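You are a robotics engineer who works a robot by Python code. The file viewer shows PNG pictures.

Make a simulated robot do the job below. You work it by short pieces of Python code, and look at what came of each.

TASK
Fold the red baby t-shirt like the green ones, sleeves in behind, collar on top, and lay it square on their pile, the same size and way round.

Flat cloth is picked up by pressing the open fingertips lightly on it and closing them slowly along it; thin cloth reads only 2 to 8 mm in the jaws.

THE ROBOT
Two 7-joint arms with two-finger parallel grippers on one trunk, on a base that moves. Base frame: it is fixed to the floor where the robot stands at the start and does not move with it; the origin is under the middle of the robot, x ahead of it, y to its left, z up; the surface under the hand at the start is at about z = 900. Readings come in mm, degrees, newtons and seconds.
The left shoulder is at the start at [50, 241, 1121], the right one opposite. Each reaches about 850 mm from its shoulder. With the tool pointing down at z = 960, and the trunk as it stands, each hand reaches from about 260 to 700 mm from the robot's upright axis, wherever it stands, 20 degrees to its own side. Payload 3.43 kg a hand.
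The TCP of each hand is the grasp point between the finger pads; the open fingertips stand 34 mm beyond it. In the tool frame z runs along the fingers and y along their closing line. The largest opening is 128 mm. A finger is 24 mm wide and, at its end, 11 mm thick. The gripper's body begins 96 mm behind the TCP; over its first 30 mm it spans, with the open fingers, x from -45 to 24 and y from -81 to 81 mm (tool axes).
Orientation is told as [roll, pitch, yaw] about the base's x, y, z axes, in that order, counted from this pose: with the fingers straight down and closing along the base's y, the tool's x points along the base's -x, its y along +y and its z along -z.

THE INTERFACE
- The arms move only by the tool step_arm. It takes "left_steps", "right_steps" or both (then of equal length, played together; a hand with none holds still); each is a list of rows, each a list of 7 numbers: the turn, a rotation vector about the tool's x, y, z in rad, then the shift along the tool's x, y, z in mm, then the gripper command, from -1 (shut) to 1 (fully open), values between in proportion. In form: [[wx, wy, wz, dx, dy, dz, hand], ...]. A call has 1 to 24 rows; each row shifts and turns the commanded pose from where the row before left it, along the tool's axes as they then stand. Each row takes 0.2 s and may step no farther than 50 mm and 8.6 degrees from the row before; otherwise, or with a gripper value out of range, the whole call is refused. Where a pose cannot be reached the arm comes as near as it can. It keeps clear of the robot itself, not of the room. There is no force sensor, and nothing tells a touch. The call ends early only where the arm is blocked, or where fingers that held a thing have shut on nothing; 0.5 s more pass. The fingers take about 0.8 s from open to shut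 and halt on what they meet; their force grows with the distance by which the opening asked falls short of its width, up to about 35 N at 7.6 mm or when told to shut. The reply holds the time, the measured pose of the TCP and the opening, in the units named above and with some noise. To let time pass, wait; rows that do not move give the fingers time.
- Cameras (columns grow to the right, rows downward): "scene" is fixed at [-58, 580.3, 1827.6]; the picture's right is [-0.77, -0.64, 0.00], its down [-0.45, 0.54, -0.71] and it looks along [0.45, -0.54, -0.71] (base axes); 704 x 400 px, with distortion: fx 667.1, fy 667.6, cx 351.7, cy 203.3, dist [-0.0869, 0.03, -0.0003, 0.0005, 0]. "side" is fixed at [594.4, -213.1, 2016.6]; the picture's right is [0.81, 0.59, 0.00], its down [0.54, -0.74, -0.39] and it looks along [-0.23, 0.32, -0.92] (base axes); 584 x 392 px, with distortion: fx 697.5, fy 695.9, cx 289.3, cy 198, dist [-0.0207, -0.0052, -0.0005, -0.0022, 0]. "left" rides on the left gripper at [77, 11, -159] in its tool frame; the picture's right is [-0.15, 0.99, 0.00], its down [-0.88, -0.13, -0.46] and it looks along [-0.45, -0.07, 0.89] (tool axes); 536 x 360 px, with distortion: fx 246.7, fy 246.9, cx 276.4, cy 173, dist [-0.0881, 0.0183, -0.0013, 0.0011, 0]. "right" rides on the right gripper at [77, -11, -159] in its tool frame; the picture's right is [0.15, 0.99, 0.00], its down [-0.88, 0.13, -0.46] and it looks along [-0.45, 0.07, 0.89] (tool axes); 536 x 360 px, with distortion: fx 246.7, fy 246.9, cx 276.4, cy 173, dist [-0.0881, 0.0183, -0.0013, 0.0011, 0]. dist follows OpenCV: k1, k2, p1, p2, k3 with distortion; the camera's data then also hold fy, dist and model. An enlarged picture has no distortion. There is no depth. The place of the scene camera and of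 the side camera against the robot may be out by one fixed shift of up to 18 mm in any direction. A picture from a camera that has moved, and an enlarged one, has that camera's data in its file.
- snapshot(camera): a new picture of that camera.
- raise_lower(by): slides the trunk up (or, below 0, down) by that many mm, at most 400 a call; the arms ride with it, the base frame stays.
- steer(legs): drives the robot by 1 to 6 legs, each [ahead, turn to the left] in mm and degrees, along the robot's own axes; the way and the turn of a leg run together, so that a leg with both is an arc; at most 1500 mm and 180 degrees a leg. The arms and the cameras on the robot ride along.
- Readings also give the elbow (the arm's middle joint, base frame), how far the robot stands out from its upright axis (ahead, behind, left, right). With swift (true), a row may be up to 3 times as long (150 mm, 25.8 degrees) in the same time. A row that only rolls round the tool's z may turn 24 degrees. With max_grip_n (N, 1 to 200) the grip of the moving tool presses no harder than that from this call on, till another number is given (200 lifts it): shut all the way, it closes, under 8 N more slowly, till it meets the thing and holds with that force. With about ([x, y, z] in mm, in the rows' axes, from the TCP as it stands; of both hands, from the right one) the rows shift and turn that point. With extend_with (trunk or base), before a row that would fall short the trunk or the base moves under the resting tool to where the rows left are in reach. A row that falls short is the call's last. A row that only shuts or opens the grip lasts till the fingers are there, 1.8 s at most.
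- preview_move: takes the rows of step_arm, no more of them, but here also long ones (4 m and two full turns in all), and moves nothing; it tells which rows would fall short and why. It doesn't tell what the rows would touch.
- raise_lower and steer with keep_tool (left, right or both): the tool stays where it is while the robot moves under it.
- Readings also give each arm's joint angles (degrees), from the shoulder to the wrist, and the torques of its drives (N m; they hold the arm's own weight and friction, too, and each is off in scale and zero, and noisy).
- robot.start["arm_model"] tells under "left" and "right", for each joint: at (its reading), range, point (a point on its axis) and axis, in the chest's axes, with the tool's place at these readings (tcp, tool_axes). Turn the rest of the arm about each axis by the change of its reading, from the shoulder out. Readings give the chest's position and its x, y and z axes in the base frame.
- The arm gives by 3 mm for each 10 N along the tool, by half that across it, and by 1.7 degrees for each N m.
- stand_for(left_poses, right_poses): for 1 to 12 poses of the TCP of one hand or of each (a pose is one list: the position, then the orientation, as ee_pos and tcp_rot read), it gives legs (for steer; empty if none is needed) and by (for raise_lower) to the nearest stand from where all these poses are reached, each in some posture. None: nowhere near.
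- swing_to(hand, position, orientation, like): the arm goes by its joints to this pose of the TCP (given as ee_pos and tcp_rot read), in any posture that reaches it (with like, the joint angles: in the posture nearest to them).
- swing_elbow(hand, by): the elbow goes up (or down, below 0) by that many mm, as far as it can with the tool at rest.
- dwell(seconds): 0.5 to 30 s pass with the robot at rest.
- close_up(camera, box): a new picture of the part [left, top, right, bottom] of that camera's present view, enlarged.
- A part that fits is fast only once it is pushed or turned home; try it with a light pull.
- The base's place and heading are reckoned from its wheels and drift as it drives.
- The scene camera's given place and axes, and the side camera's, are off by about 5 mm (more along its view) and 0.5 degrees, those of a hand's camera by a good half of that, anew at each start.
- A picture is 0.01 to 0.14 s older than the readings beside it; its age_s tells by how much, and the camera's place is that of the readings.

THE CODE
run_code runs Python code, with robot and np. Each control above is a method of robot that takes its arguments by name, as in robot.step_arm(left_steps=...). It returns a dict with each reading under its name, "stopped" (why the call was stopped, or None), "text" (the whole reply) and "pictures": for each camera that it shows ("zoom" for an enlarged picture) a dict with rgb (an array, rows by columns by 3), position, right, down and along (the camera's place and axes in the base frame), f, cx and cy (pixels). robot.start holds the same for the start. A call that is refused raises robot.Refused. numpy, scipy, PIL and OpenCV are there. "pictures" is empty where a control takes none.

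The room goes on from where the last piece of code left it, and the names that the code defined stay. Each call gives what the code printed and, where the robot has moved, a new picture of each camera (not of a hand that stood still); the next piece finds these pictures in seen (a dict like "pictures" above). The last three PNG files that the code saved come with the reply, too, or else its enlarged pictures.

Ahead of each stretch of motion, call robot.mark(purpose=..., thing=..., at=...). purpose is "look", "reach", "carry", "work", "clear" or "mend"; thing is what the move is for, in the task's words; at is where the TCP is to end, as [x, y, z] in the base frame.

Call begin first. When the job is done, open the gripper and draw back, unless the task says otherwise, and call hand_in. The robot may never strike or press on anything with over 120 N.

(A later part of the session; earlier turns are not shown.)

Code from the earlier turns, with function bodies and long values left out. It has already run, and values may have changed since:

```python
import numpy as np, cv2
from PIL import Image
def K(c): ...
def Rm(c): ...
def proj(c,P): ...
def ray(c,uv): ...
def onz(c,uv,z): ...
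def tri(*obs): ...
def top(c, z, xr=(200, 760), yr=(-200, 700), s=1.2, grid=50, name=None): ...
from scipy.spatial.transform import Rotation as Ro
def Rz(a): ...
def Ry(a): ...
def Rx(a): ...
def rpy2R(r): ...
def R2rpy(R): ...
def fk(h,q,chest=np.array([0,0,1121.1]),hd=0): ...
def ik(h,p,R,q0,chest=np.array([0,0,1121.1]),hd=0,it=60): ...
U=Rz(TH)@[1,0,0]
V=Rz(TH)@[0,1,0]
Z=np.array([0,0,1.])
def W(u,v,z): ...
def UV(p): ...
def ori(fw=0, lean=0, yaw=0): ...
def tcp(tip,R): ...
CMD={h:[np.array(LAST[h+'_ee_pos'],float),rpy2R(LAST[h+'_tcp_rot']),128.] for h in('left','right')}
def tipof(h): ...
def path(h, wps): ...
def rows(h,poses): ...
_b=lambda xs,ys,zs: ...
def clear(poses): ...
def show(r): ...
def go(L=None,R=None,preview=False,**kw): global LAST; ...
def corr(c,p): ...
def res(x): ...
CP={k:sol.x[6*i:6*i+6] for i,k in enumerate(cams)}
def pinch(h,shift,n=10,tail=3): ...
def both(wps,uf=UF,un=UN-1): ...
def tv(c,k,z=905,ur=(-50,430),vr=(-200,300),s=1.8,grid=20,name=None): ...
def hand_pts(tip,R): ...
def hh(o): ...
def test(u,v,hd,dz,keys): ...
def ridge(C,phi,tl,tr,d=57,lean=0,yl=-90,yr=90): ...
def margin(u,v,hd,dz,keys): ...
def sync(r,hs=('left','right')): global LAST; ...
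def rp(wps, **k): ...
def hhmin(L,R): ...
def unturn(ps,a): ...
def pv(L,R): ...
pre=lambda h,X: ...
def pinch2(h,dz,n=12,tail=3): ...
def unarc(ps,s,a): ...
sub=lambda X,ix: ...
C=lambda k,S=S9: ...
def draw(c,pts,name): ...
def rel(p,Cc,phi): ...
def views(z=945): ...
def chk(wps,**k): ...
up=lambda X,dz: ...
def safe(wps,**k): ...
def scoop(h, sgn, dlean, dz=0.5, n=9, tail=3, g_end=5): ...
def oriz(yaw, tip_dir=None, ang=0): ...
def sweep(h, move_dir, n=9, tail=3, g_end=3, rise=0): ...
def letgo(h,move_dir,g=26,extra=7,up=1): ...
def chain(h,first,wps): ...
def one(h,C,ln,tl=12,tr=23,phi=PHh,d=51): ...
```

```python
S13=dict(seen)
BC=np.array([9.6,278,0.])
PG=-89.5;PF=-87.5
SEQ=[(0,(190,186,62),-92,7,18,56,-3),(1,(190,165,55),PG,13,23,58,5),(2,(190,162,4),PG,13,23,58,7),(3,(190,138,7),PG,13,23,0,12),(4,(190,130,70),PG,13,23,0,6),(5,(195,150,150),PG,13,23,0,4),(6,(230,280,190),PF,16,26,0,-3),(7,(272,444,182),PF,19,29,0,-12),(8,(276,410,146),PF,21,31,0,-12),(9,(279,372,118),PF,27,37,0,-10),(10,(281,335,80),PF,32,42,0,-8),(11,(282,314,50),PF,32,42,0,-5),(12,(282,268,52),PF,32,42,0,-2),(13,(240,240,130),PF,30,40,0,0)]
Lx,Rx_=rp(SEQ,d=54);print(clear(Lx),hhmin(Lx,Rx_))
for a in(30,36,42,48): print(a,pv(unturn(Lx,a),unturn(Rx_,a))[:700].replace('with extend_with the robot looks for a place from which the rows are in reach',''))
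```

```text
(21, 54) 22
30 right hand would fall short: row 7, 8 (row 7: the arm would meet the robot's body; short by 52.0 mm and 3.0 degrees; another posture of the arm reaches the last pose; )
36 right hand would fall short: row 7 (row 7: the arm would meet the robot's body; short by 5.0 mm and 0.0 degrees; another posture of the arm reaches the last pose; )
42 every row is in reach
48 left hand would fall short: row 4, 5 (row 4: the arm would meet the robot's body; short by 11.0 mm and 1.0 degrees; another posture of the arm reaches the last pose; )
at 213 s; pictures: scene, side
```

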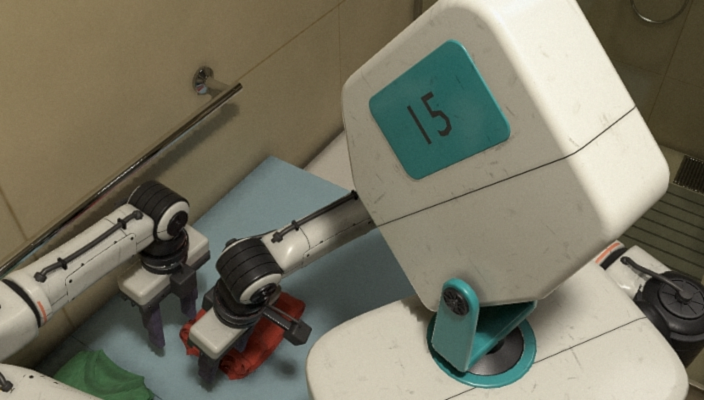

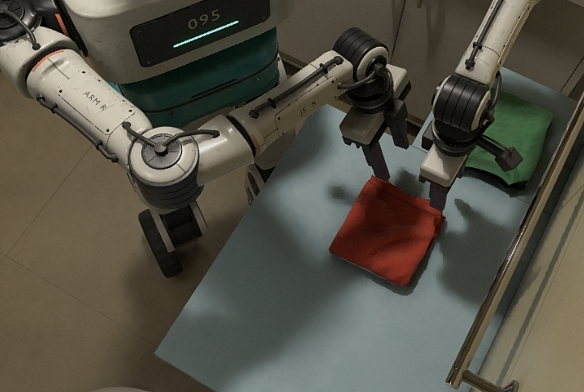

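```python
robot.mark(purpose='reach',thing='red t-shirt, both corners of its open end',at=Lx[1][0].tolist())
r=robot.steer(legs=[[0,42]],keep_tool='both');sync(r)
tv(robot.close_up(camera='left',box=[20,20,500,250])['pictures']['zoom'],'left',z=912,ur=(90,380),vr=(-10,460),s=2.2,name='a.png')
tv(robot.close_up(camera='right',box=[60,40,480,260])['pictures']['zoom'],'right',z=908,ur=(90,380),vr=(-10,460),s=2.2,name='b.png');
```

```text
left tip uvz [242.2 189.9  62.5] err [0. 0. 0.] rot err [0. 0. 0.] w 56.0 q [101.0, -10.0, -102.0, 59.0, 99.0, -83.0, -121.0] tq [10.28, 1.47, 4.14, -1.04, -0.24, 0.16, -0.02]
right tip uvz [143.1 191.7  62.8] err [0. 0. 0.] rot err [0. 0. 0.] w 56.2 q [95.0, 29.0, -93.0, 123.0, 76.0, -89.0, 104.0] tq [12.35, -0.12, 6.16, -1.42, -0.26, 0.12, 0.05]
t 220.2 stopped None chest [10.1, 276.4, 1207.7] base [7.7, 277.0, 14.6]
at 220 s; pictures: scene, right, left, side, a.png, b.png
```

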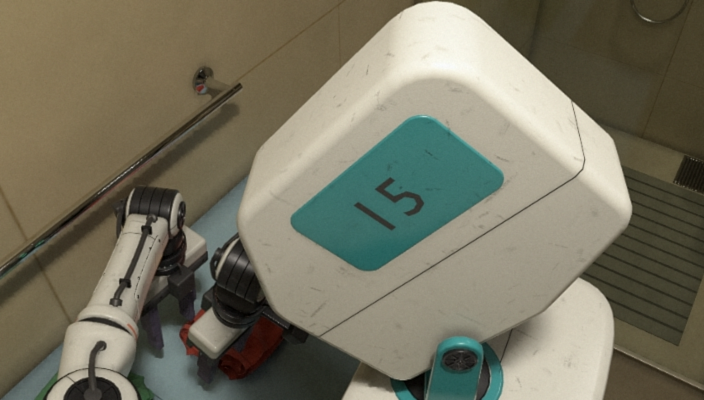

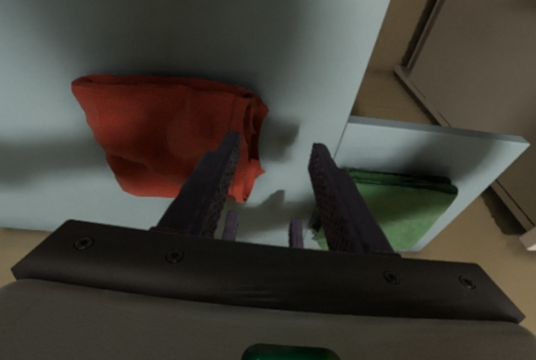

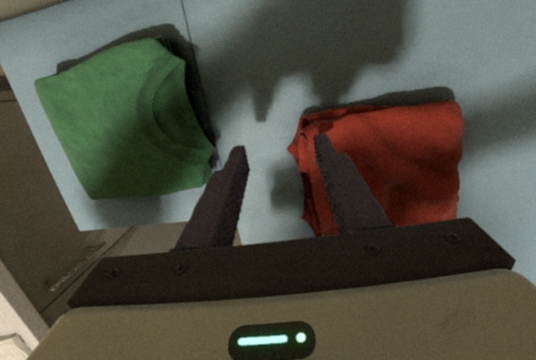

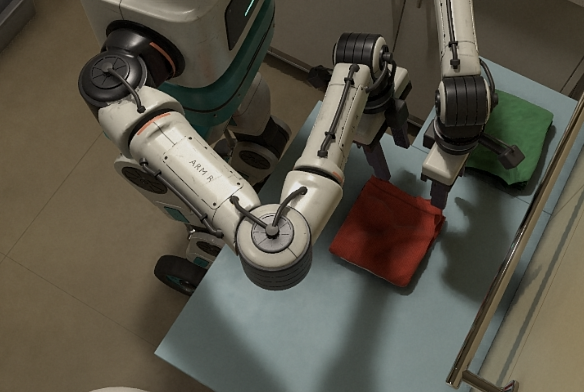

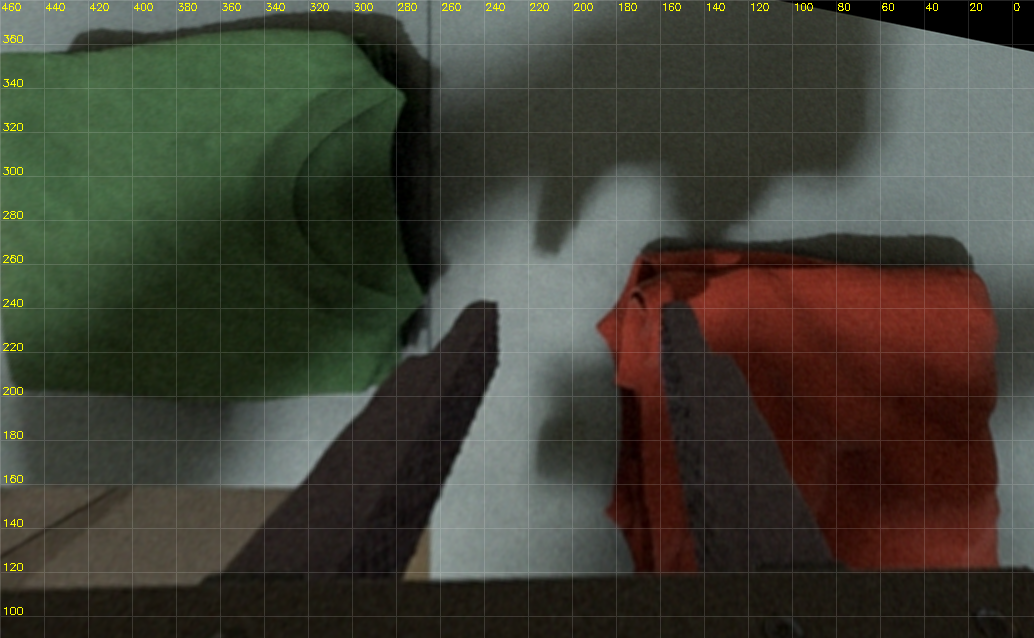

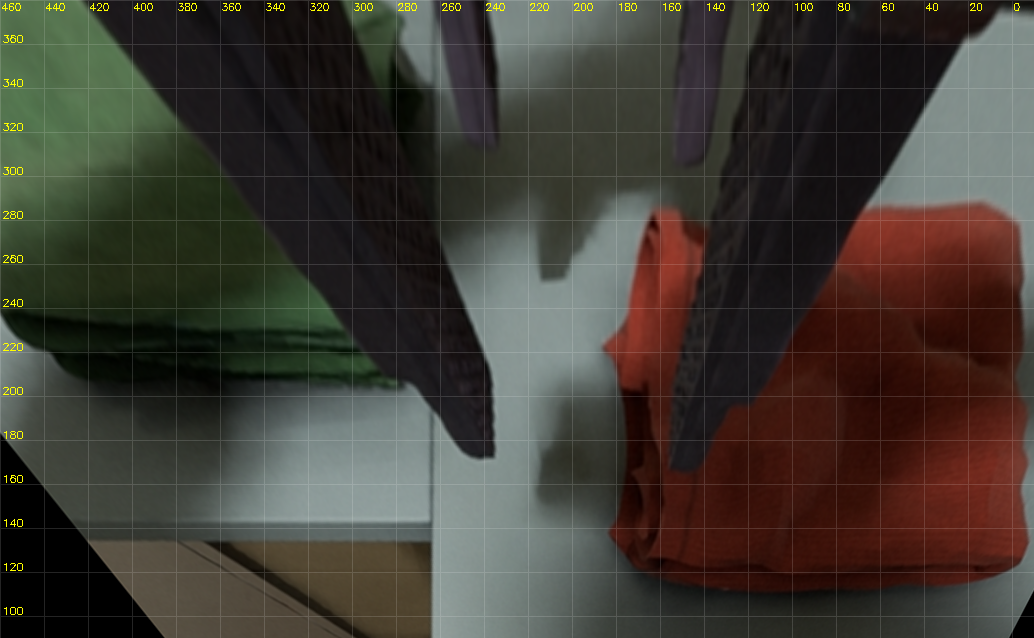

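```python
for h in CMD: print(h, np.round(UV(CMD[h][0]),1), CMD[h][2])
a=robot.snapshot(camera='side'); b=robot.snapshot(camera='scene')
from PIL import Image
Image.fromarray(a['pictures']['side']['rgb']).save('side.png')
Image.fromarray(b['pictures']['scene']['rgb']).save('scene.png')
print(a['text'])
```

```text
left [238.1 188.2  96.2] 56.0
right [132.6 190.2  95.1] 56.0
taken
at 220 s; pictures: side.png, scene.png
```

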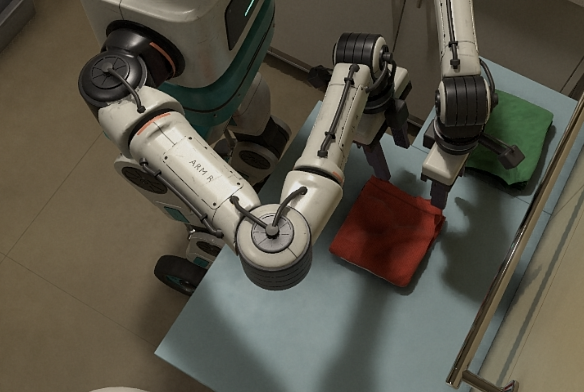

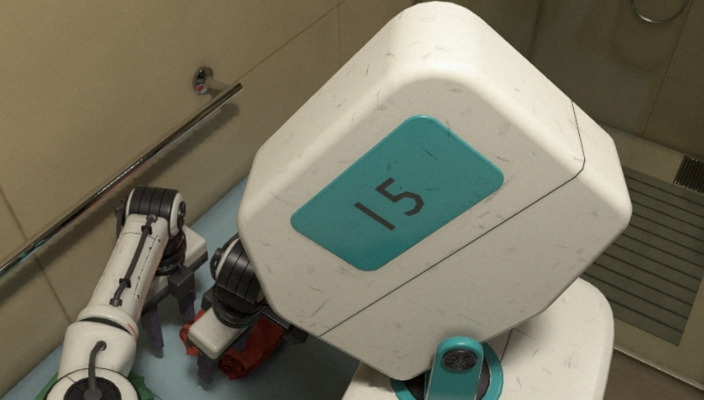

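```python
a=robot.close_up(camera='side',box=[315,160,465,310])['pictures']['zoom']
Image.fromarray(a['rgb']).save('a.png')
b=robot.snapshot(camera='left')['pictures']['left']; c=robot.snapshot(camera='right')['pictures']['right']
Image.fromarray(np.hstack([b['rgb'],c['rgb']])).resize((1608,540)).save('b.png')
i1=tv(b,'left',z=910,ur=(90,290),vr=(-10,230),s=3);i2=tv(c,'right',z=910,ur=(90,290),vr=(-10,230),s=3)
Image.fromarray(np.hstack([i1,i2])).save('c.png')
```

```text
at 220 s; pictures: a.png, b.png, c.png
```

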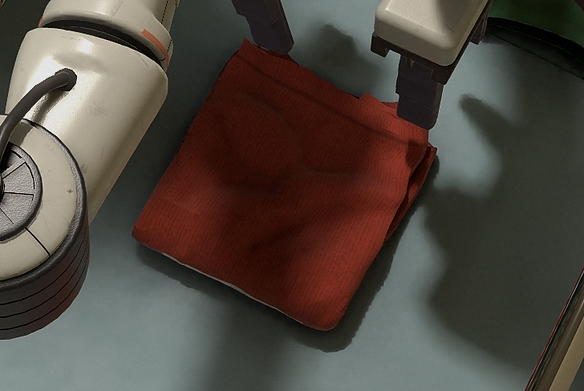

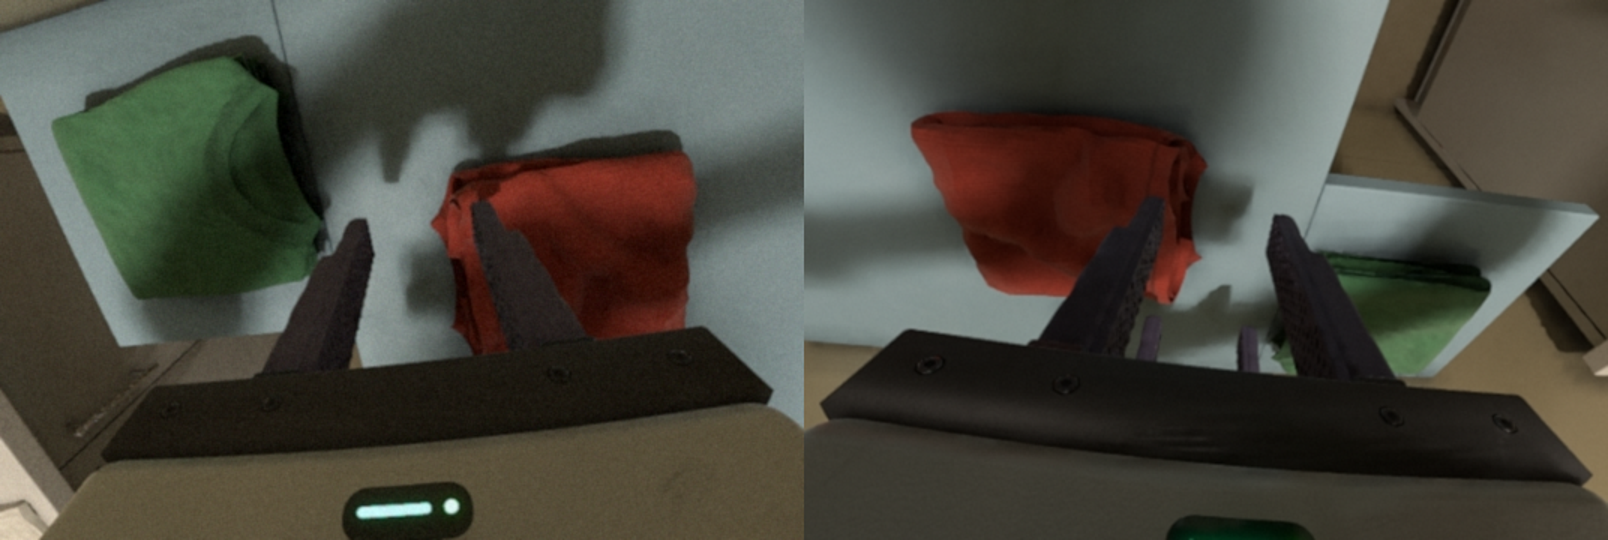

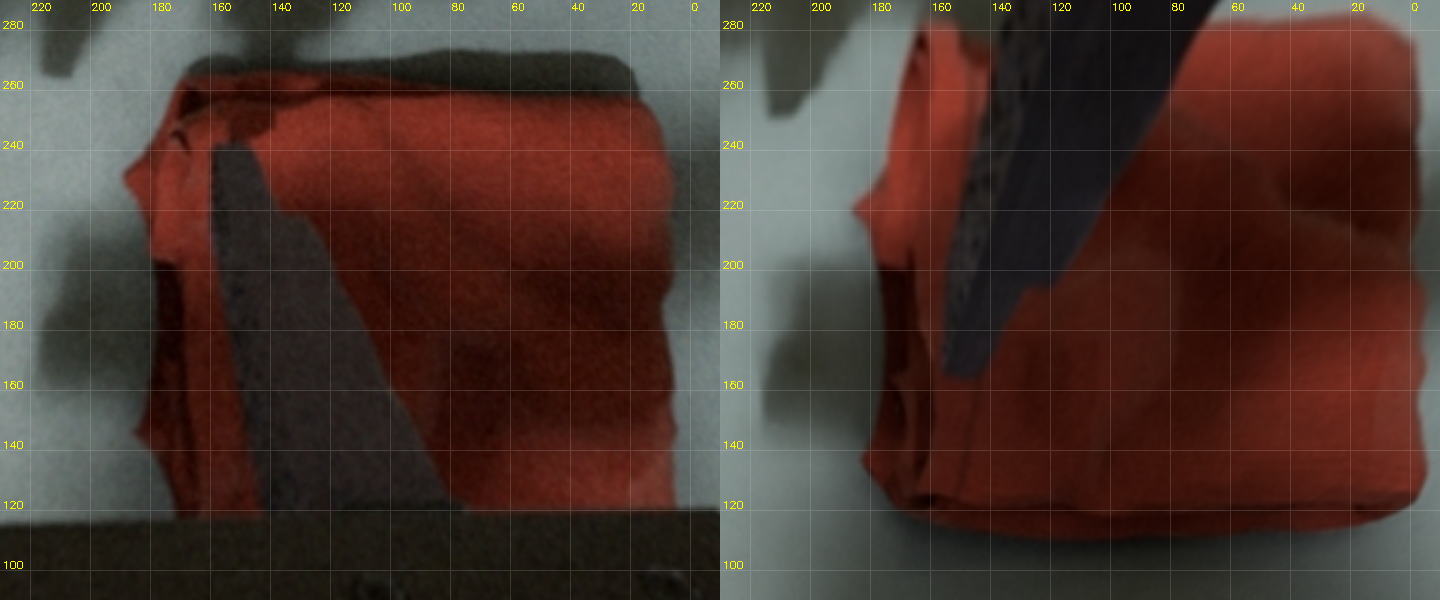

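```python
robot.mark(purpose='reach',thing='open end of the folded red t-shirt',at=list(np.round(tcp(*ridge((190,162,3),-89.5,13,23,d=54,lean=7)['left']),0)))
r=safe([(0,(191,191,62),-92,7,18,56,-3),(4,(190,166,42),-89.5,12,22,58,6),(8,(190,162,8),-89.5,13,23,58,7),(10,(190,162,2.8),-89.5,13,23,58,7)],d=54)
b=robot.close_up(camera='left',box=[190,60,400,240])['pictures']['zoom']; c=robot.close_up(camera='right',box=[140,60,350,240])['pictures']['zoom']
Image.fromarray(b['rgb']).save('b.png');Image.fromarray(c['rgb']).save('c.png')
```

```text
(32, 102) 38 every row is in reach
left tip uvz [246.2 162.2   5.7] err [ 0.  -0.2  2.7] rot err [-0.2 -0.  -0.1] w 58.9 q [95.0, -5.0, -105.0, 70.0, 90.0, -66.0, -110.0] tq [8.37, -1.14, 3.21, -0.46, -0.05, 0.16, 0.01]
right tip uvz [139.8 161.9   7.4] err [-0.2  0.2  3.7] rot err [-0.1 -0.2 -0. ] w 58.7 q [92.0, 25.0, -102.0, 124.0, 65.0, -93.0, 107.0] tq [8.35, -0.4, 3.7, -0.51, 0.06, 0.8, -0.05]
t 222.5 stopped None chest [8.9, 276.1, 1208.3] base [7.6, 276.9, 14.6]
at 223 s; pictures: scene, right, left, side, b.png, c.png
```

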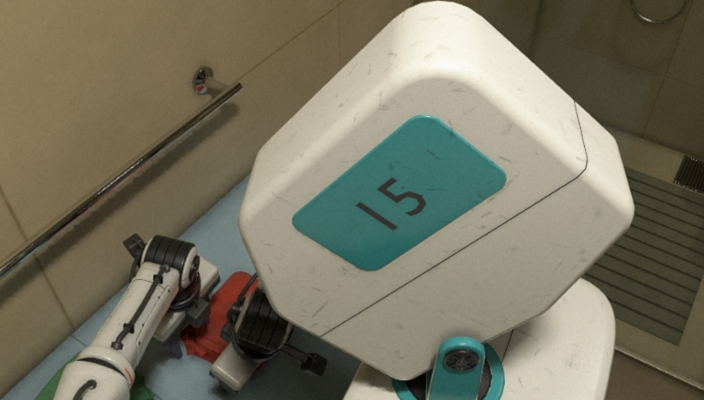

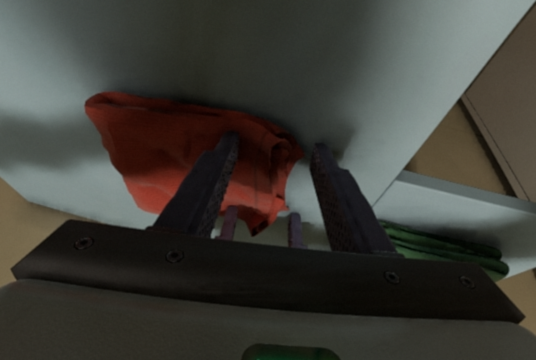

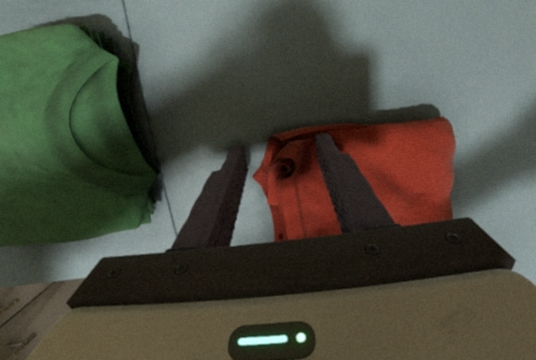

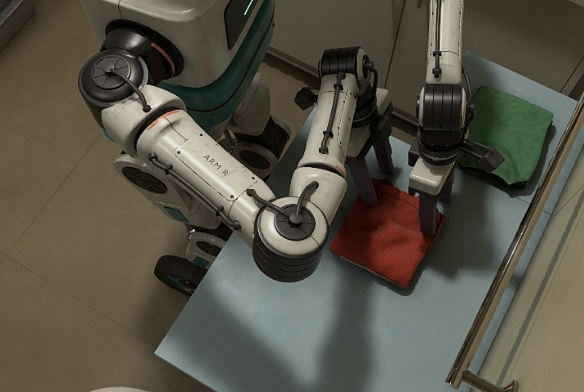

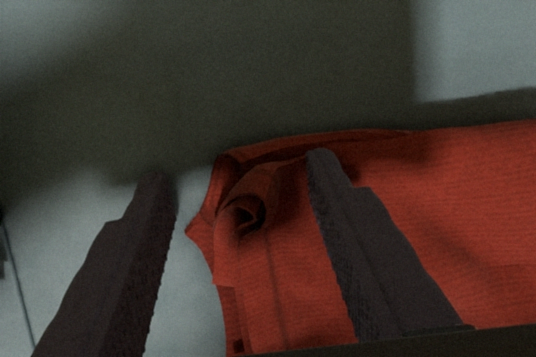

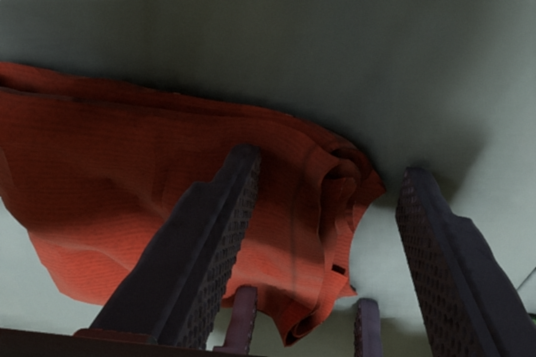

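```python
def scoop2(h,hstack,lean0=7,cap=17,dz=0.0,n=10,tail=3,g_end=11):
    p,R,g=CMD[h];y=R[:,1]*np.sign(R[:,1]@V);piv=p+34*R[:,2]-y*g/2;o=[]
    for i in range(1,n+tail+1):
        gg=max(g_end,g*(1-max(i-1,0)/n))
        ln=min(cap,np.degrees(np.arcsin(min(1,hstack/(gg+8)))))
        B=Ro.from_rotvec(-U*np.radians(ln-lean0)).as_matrix();R2=B@R
        o.append([piv-dz*Z+B@y*gg/2-34*R2[:,2],R2,g*max(0,1-i/n)])
    return o
L=scoop2('left',11.0,dz=0);R=scoop2('right',12.3,dz=-0.8)
print(pv(L,R),clear(L),hhmin(L,R))
for a,b in zip(L,R): print(np.round(UV(a[0]+34*a[1][:,2]),1),np.round(UV(b[0]+34*b[1][:,2]),1),round(a[2],1))
if pv(L,R).startswith('every'):
    robot.mark(purpose='reach',thing='open end of the folded red t-shirt',at=list(np.round(L[-1][0],0)))
    r=go(L,R)
b=robot.close_up(camera='left',box=[190,60,400,240])['pictures']['zoom']; c=robot.close_up(camera='right',box=[140,60,350,240])['pictures']['zoom']
Image.fromarray(b['rgb']).save('b.png');Image.fromarray(c['rgb']).save('c.png')
```

```text
every row is in reach (61, 118) 38
[246.2 162.3   1.8] [139.9 161.4   2.5] 52.2
[246.3 159.4   1.8] [139.9 158.4   2.6] 46.4
[246.3 156.5   1.9] [140.  155.5   2.7] 40.6
[246.3 153.5   2. ] [140.  152.5   2.8] 34.8
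[246.3 150.6   2.1] [140.  149.5   2.9] 29.0
[246.4 147.6   2.3] [140.  146.7   3.7] 23.2
[246.4 144.8   3.2] [140.1 144.    4.5] 17.4
[246.4 142.1   4. ] [140.1 141.2   5.4] 11.6
[246.4 139.3   4.9] [140.1 138.4   6.2] 5.8
[246.5 139.    5. ] [140.1 138.1   6.3] 0.0
[246.5 139.    5. ] [140.1 138.1   6.3] 0.0
[246.5 139.    5. ] [140.1 138.1   6.3] 0.0
[246.5 139.    5. ] [140.1 138.1   6.3] 0.0
left tip uvz [246.  138.7   7.7] err [-0.5 -0.2  2.6] rot err [-0.3 -0.1  0.1] w 7.6 q [92.0, -0.0, -102.0, 74.0, 90.0, -59.0, -110.0] tq [8.68, -0.87, 3.25, -0.11, -0.08, 0.21, -0.09]
right tip uvz [140.2 139.    7.9] err [-0.2  1.   1.5] rot err [-0.3 -0.2  0.1] w 8.1 q [94.0, 20.0, -105.0, 121.0, 69.0, -99.0, 106.0] tq [10.88, 0.18, 4.41, -0.48, 0.11, -0.08, 0.0]
t 230.4 stopped None chest [9.3, 276.6, 1205.0] base [7.7, 277.0, 14.6]
at 230 s; pictures: scene, right, left, side, b.png, c.png
```

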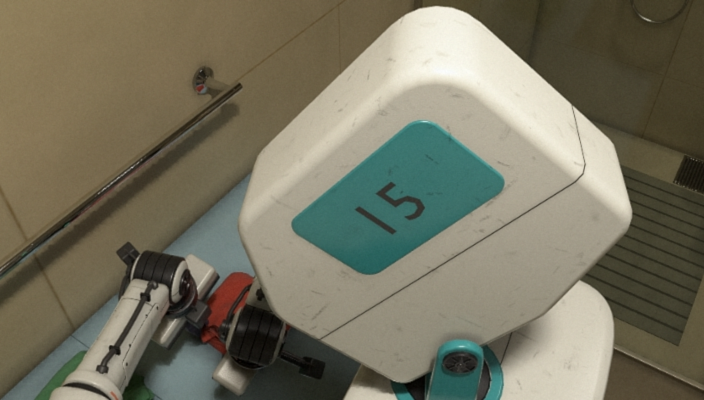

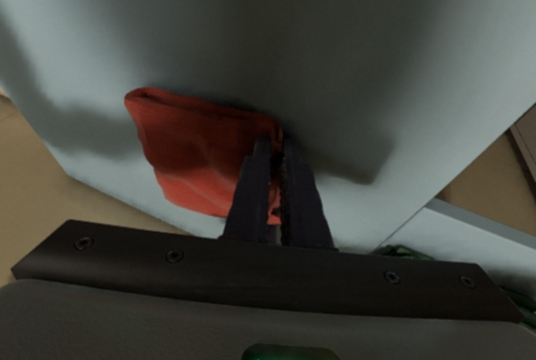

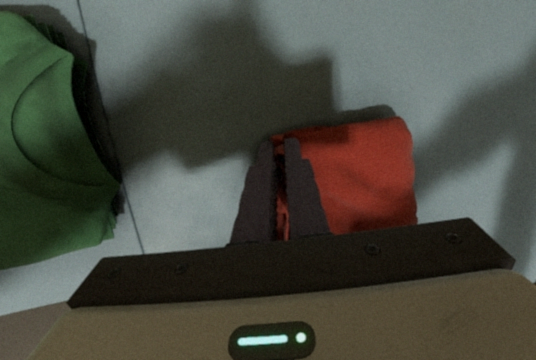

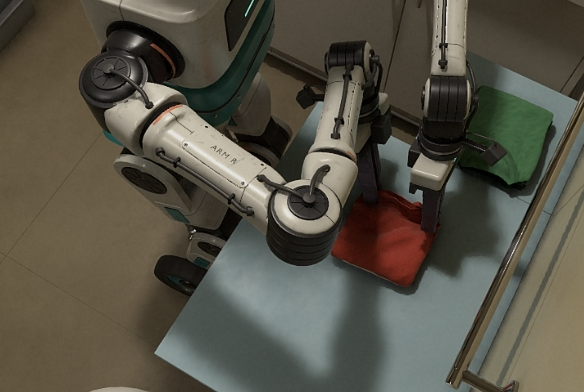

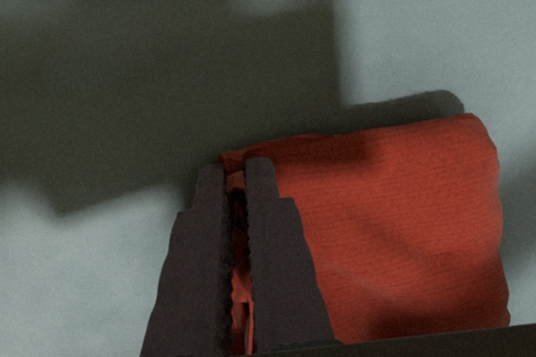

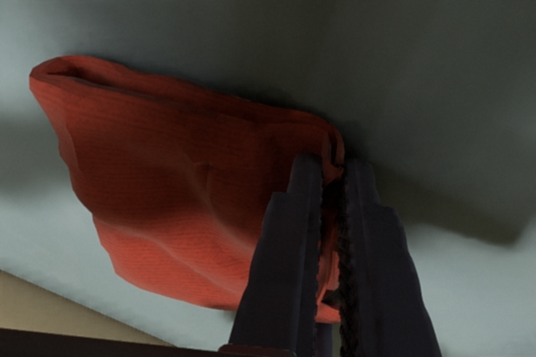

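```python
a=robot.close_up(camera='side',box=[320,170,460,300])['pictures']['zoom']
Image.fromarray(a['rgb']).save('a.png')
a=robot.close_up(camera='scene',box=[180,260,290,380])['pictures']['zoom']
Image.fromarray(a['rgb']).save('b.png')
q=ridge((190,139,5.5),-89.5,13,23,d=54,lean=17)
for h in q: print(h,np.round(UV(q[h][0]),1),np.round(UV(tipof(h)),1),np.degrees(Ro.from_matrix(q[h][1].T@CMD[h][1]).as_rotvec()).round(2))
```

```text
left [246.2 139.6   5.7] [246.5 139.    5. ] [ 0.   -0.09 -0.02]
right [139.9 138.8   6.3] [140.1 138.1   6.3] [-0.01  0.09 -0.02]
at 230 s; pictures: a.png, b.png
```

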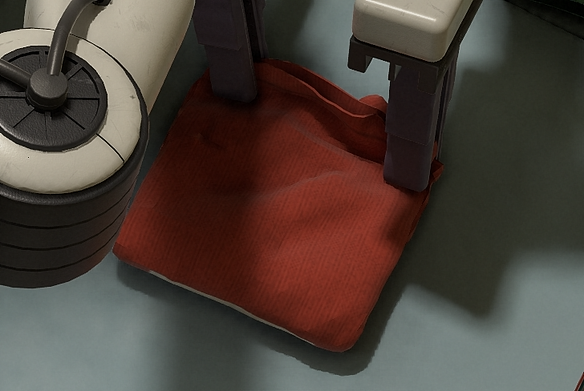

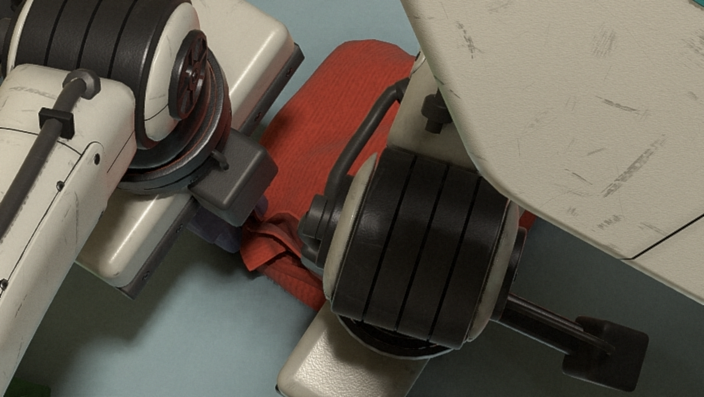

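```python
robot.mark(purpose='carry',thing='folded red t-shirt',at=list(np.round(tcp(*ridge((282,314,50),-87.5,32,42,d=54,lean=-5)['left']),0)))
r=safe([(0,(190,138.3,5.5),-89.5,13,23,0,17),(2,(190,136,22),-89.5,13,23,0,15),(6,(191,140,85),-89.5,13,23,0,8),(10,(198,175,155),-89,14,24,0,3),(13,(208,215,180),-88.7,15,25,0,0)],d=54)
a=robot.close_up(camera='side',box=[340,100,520,280])['pictures']['zoom']
Image.fromarray(a['rgb']).save('a.png')
a=robot.close_up(camera='scene',box=[100,220,290,400])['pictures']['zoom']
Image.fromarray(a['rgb']).save('b.png')
```

```text
(45, 106) 36 every row is in reach
left tip uvz [264.7 216.4 181. ] err [0.1 0.2 0.6] rot err [ 0.  -0.1 -0.1] w 7.2 q [112.0, -2.0, -96.0, 65.0, 100.0, -85.0, -120.0] tq [10.26, 1.79, 4.16, -1.99, -0.4, 0.13, 0.0]
right tip uvz [158.2 215.  180.8] err [-0.2  1.3 -0.2] rot err [-0.2  0.1 -0.1] w 7.2 q [108.0, 22.0, -84.0, 116.0, 86.0, -99.0, 99.0] tq [12.38, 0.6, 5.56, -2.45, -0.52, 0.17, 0.03]
t 233.5 stopped None chest [9.9, 276.2, 1207.4] base [7.6, 277.0, 14.6]
at 234 s; pictures: scene, right, left, side, a.png, b.png
```

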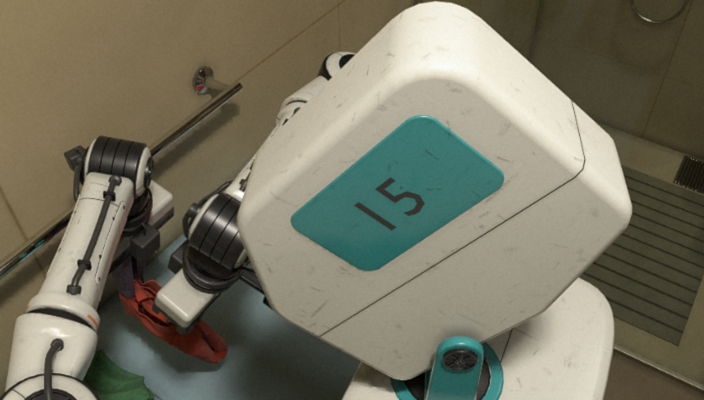

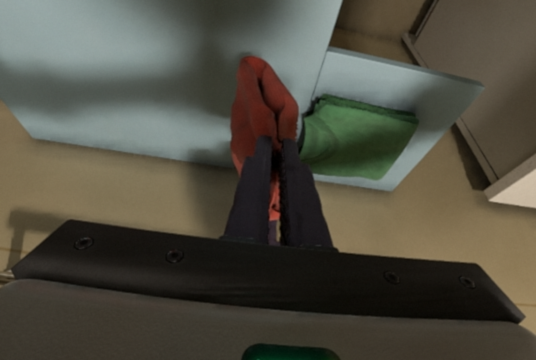

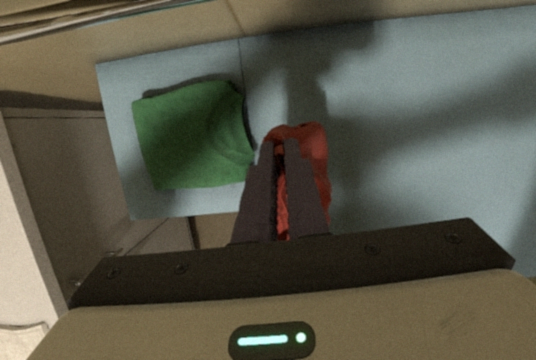

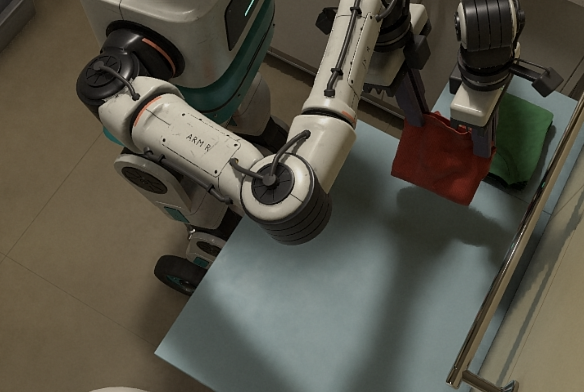

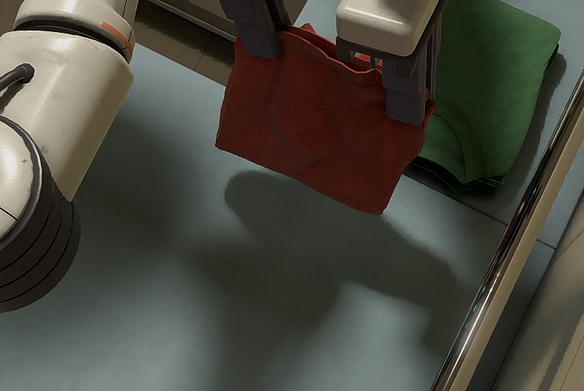

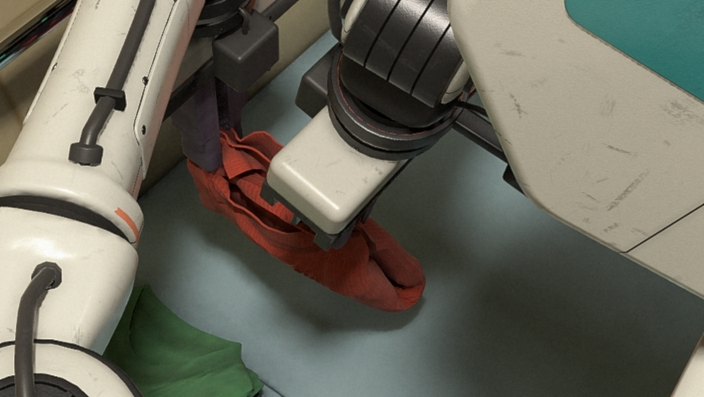

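```python
print(CP)
S=robot.close_up(camera='side',box=[375,105,525,215])['pictures']['zoom']
Sc=robot.close_up(camera='scene',box=[110,270,250,380])['pictures']['zoom']
Rr=robot.close_up(camera='right',box=[180,40,440,200])['pictures']['zoom']
Ll=robot.close_up(camera='left',box=[120,60,360,230])['pictures']['zoom']
Image.fromarray(S['rgb']).save('a.png');Image.fromarray(Sc['rgb']).save('b.png')
Image.fromarray(np.vstack([cv2.resize(Rr['rgb'],None,fx=1.5,fy=1.5,interpolation=cv2.INTER_CUBIC),cv2.resize(Ll['rgb'],None,fx=1.5,fy=1.5,interpolation=cv2.INTER_CUBIC)])).save('c.png')
print(S['rgb'].shape,Sc['rgb'].shape,Rr['rgb'].shape,Ll['rgb'].shape)
```

```text
{'scene': array([-3.22340557e+00,  8.41543762e+00,  1.56274216e+00,  2.51482340e-03,
       -2.45056557e-03,  8.30943125e-03]), 'side': array([ 4.06323742e-01,  5.75155240e+00,  3.36639584e+00,  1.11853655e-03,
        9.35946434e-04, -1.58454579e-03]), 'left': array([-0.33599299, -0.04669336, -2.44507845,  0.0075688 , -0.01551291,
       -0.00678289]), 'right': array([-3.19954797e-01, -9.09924208e-02,  3.54199758e+00,  3.32452719e-03,
        1.44921815e-03, -6.25076978e-04])}
(391, 584, 3) (397, 704, 3) (357, 536, 3) (357, 536, 3)
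at 236 s; pictures: a.png, b.png, c.png
```

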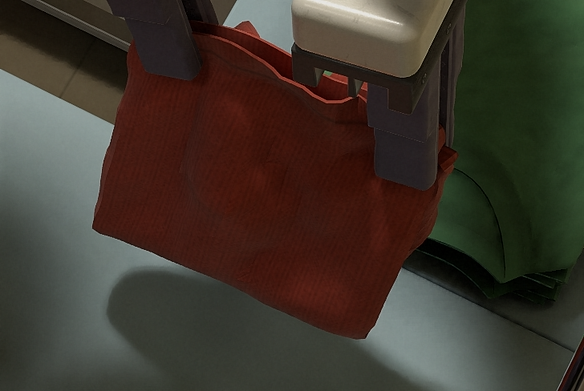

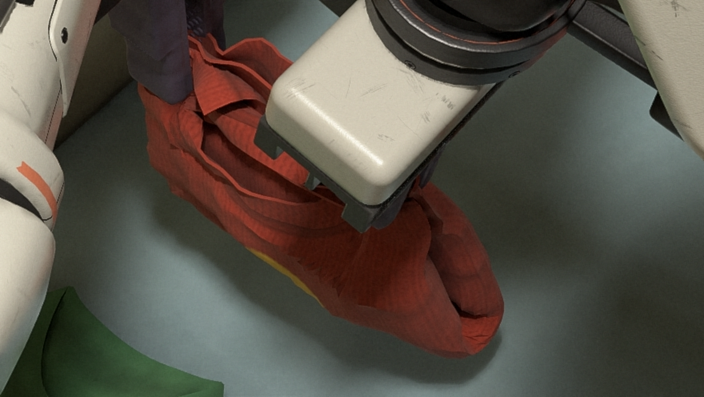

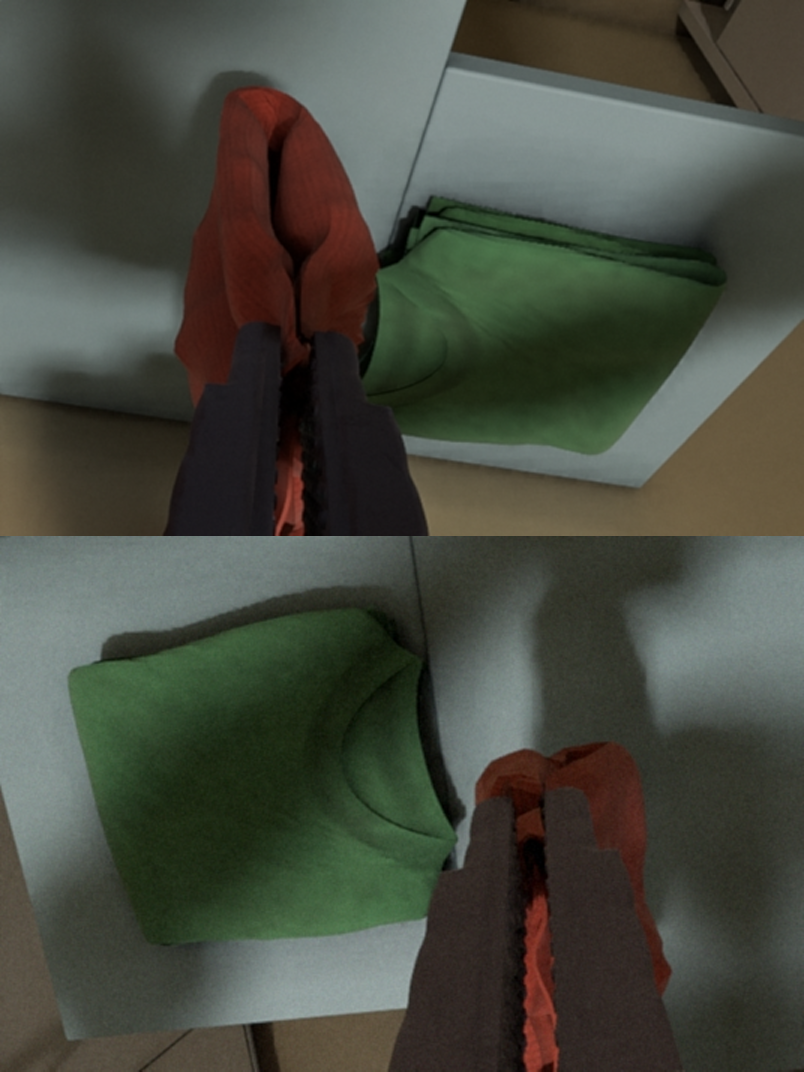

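```python
cS=corr(S,CP['side']);cSc=corr(Sc,CP['scene']);cR=corr(Rr,CP['right']);cL=corr(Ll,CP['left'])
def T(n,*o):
    P,e=tri(*o);print(n,np.round(UV(P),1),np.round(e,1))
rr=lambda x,y:(cR,(x/1.5,y/1.5)); ll=lambda x,y:(cL,(x/1.5,(y-536)/1.5))
T('near bottom S+R',(cS,(94,230)),rr(240,89))
T('near bottom Sc+R',(cSc,(494,338)),rr(250,88))
T('near bottom S+Sc',(cS,(94,230)),(cSc,(496,334)))
T('far bottom S+L',(cS,(364,339)),ll(615,744))
T('far bottom S+R',(cS,(364,339)),rr(200,425))
T('green fold far',ll(72,672),rr(600,453))
T('green fold near',ll(152,942),rr(724,284))
T('green collar far S+L',ll(420,660),(cS,(505,281)))
T('green collar near L+Sc',ll(457,838),(cSc,(222,383)))
T('green shoulder near L+R',ll(425,916),rr(437,227))
T('side table corner near far-v',ll(70,1038),rr(803,135))
for n,o in (('fold far',ll(72,672)),('fold near',ll(152,942)),('collar far',ll(420,660)),('collar near',ll(457,838)),('shoulder far',ll(362,608)),('shoulder near',ll(425,916))): print(n,np.round(UV(onz(*o,930)),1))
for n,o in (('fold far',rr(600,453)),('fold near',rr(724,284)),('shoulder near',rr(437,227))): print('R',n,np.round(UV(onz(*o,930)),1))
```

```text
near bottom S+R [149.5 183.8  47.6] [0.9 0.9]
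near bottom Sc+R [154.  186.5  37.5] [1. 1.]
near bottom S+Sc [150.7 186.7  44.8] [1.2 1.2]
far bottom S+L [284.5 184.3  73.5] [0.5 0.5]
far bottom S+R [285.7 177.9  99.5] [6.6 6.6]
green fold far [348.9 434.3  30.8] [1.7 1.7]
green fold near [211.8 428.8  26.7] [0.5 0.5]
green collar far S+L [332.2 267.6  32. ] [1. 1.]
green collar near L+Sc [246.9 262.2  23. ] [1.2 1.2]
green shoulder near L+R [209.9 283.2  23.8] [1.7 1.7]
side table corner near far-v [157.7 472.   -3.7] [30.4 30.4]
fold far [349.3 438.1  28. ]
fold near [212.  428.6  28. ]
collar far [333.7 268.4  28. ]
collar near [248.1 262.4  28. ]
shoulder far [360.1 292.1  28. ]
shoulder near [210.6 284.   28. ]
R fold far [351.4 434.4  28. ]
R fold near [210.8 427.2  28. ]
R shoulder near [206.9 280.3  28. ]
at 236 s; pictures: none, as the robot has not moved
```

```python
def pz(C,phi,tl,tr,ln,g=0,d=54):
    q=ridge(C,phi,tl,tr,d=d,lean=ln);return [[tcp(*q[h]),q[h][1],g] for h in('left','right')]
for C in [(264,444,185),(266,436,165),(272,405,148),(279,365,115),(283,332,80),(285,312,50)]:
  for ln in(-10,-20,-30,-40):
    out=[]
    for tl in (13,17,21,25,29,33):
        a,b=pz(C,-87.5,tl,tl+10,ln);out.append(clear([a])[0])
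    print(C,ln,out)
for ln in(-12,-20,-30,-40):
    ps=[pz((240,320,195),-88,17,27,-6),pz((264,444,185),-87.5,18,28,max(ln,-20)),pz((272,405,148),-87.5,21,31,ln),pz((279,365,115),-87.5,27,37,ln),pz((283,332,80),-87.5,31,41,ln),pz((285,312,50),-87.5,31,41,ln),pz((283,268,55),-87.5,31,41,ln)]
    L=[p[0] for p in ps];R=[p[1] for p in ps]
    print(ln,clear(L),hhmin(L,R),pv(L,R))
```

```text
(264, 444, 185) -10 [35, 40, 44, 48, 52, 55]
(264, 444, 185) -20 [30, 38, 43, 47, 50, 53]
(264, 444, 185) -30 [30, 39, 43, 46, 50, 52]
(264, 444, 185) -40 [32, 39, 43, 47, 50, 52]
(266, 436, 165) -10 [28, 37, 45, 54, 60, 64]
(266, 436, 165) -20 [29, 38, 46, 54, 59, 63]
(266, 436, 165) -30 [30, 38, 47, 52, 58, 62]
(266, 436, 165) -40 [15, 25, 23, 27, 35, 46]
(272, 405, 148) -10 [24, 33, 42, 50, 59, 67]
(272, 405, 148) -20 [25, 34, 42, 51, 59, 66]
(272, 405, 148) -30 [20, 26, 33, 35, 40, 48]
(272, 405, 148) -40 [-1, 12, 8, 9, 19, 31]
(279, 365, 115) -10 [19, 24, 33, 36, 41, 48]
(279, 365, 115) -20 [5, 13, 22, 22, 27, 36]
(279, 365, 115) -30 [-3, 7, 6, 1, 10, 23]
(279, 365, 115) -40 [0, 9, -2, 0, 13, 25]
(283, 332, 80) -10 [-5, 6, 7, 1, 10, 23]
(283, 332, 80) -20 [-7, 6, 4, -4, 5, 20]
(283, 332, 80) -30 [-4, 8, -4, -4, 7, 21]
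(283, 332, 80) -40 [-4, 12, 1, -3, 9, 21]
(285, 312, 50) -10 [-2, 12, -1, -1, 9, 23]
(285, 312, 50) -20 [-2, 13, -1, -2, 11, 23]
(285, 312, 50) -30 [-3, 12, -4, 3, 15, 28]
(285, 312, 50) -40 [0, 18, 12, 13, 24, 38]
-12 (15, 59) 23 every row is in reach
-20 (12, 57) 23 every row is in reach
-30 (5, 57) 23 every row is in reach
-40 (7, 57) 23 left hand would fall short: row 7 (row 7: the arm would meet the robot's body; short by 42.0 mm and 0.0 degrees; no clear posture reaches the last pose from here; it does with the tool turned by [-27.0, 6.0, -12.0] degrees about the base axes; with extend_with the robot looks for a place from which the rows are in reach)
at 236 s; pictures: scene, side
```

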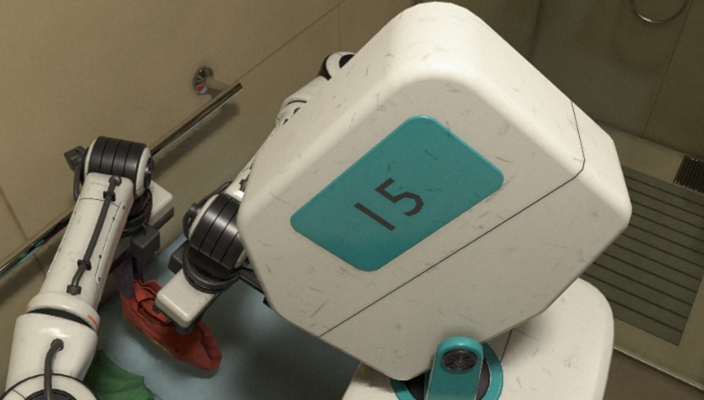

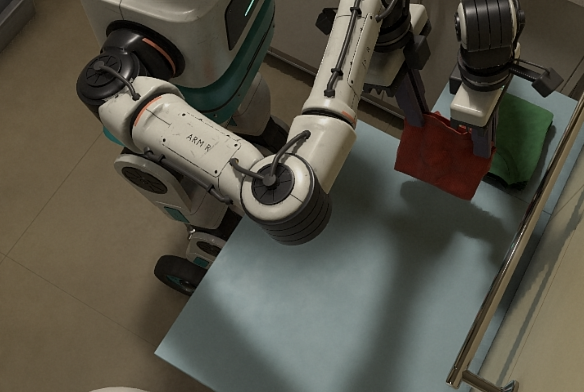

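```python
S=robot.close_up(camera='side',box=[375,105,525,215])['pictures']['zoom']
Sc=robot.close_up(camera='scene',box=[110,270,250,380])['pictures']['zoom']
Rr=robot.close_up(camera='right',box=[180,40,440,200])['pictures']['zoom']
Ll=robot.close_up(camera='left',box=[120,60,360,230])['pictures']['zoom']
Image.fromarray(S['rgb']).save('a.png');Image.fromarray(Sc['rgb']).save('b.png')
Image.fromarray(np.vstack([cv2.resize(Rr['rgb'],None,fx=1.5,fy=1.5,interpolation=cv2.INTER_CUBIC),cv2.resize(Ll['rgb'],None,fx=1.5,fy=1.5,interpolation=cv2.INTER_CUBIC)])).save('c.png')
```

```text
at 236 s; pictures: a.png, b.png, c.png
```

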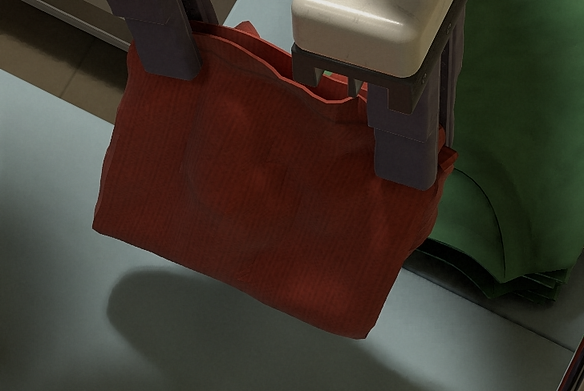

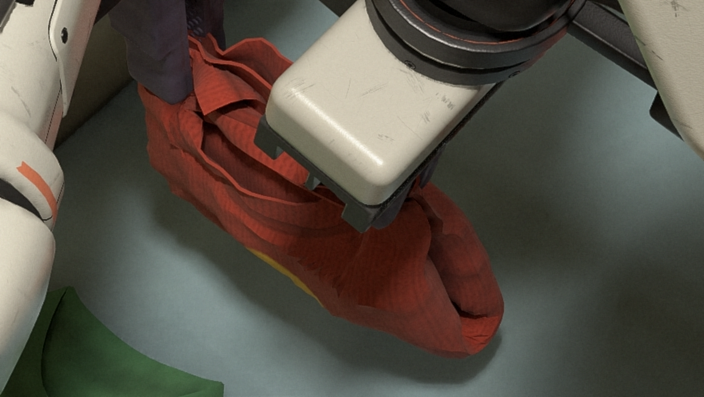

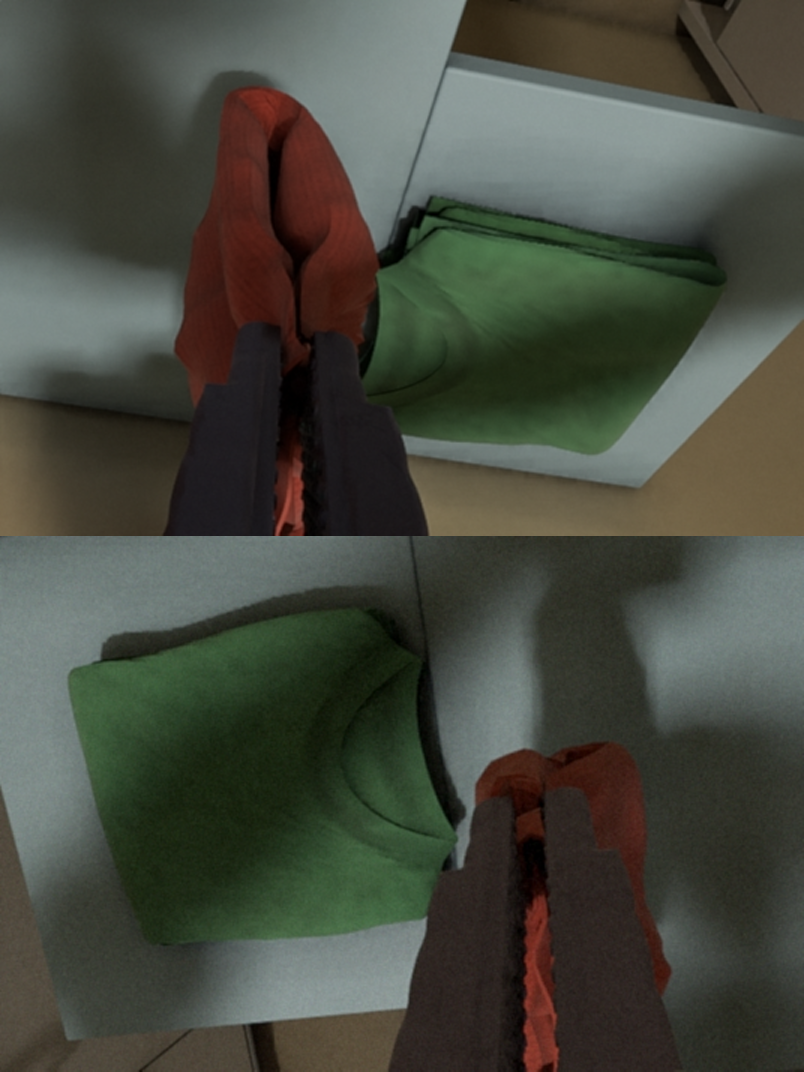

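```python
w=[(0,(208,215,180),-88.7,15,25,0,0),(3,(218,245,188),-88.5,15,25,0,-3),(9,(256,375,192),-87.8,15,25,0,-17),(14,(271,426,180),-87.5,15.5,25.5,0,-25)]
r=safe(w,d=54)
```

```text
(29, 41) 36 every row is in reach
left tip uvz [327.6 428.  180.4] err [ 0.  -0.4  0.1] rot err [0.2 0.  0.1] w 7.0 q [112.0, 4.0, -109.0, 57.0, 89.0, -93.0, -140.0] tq [10.91, 1.03, 3.05, -1.81, -0.68, 0.07, -0.05]
right tip uvz [221.2 424.  180.9] err [-0.2  0.6  0. ] rot err [-0.1 -0.1  0.2] w 7.0 q [99.0, 4.0, -83.0, 88.0, 72.0, -75.0, 98.0] tq [14.09, 1.3, 6.88, -1.24, -0.49, 0.65, 0.08]
t 239.1 stopped None chest [10.0, 276.3, 1207.6] base [7.7, 277.0, 14.6]
at 239 s; pictures: scene, right, left, side
```

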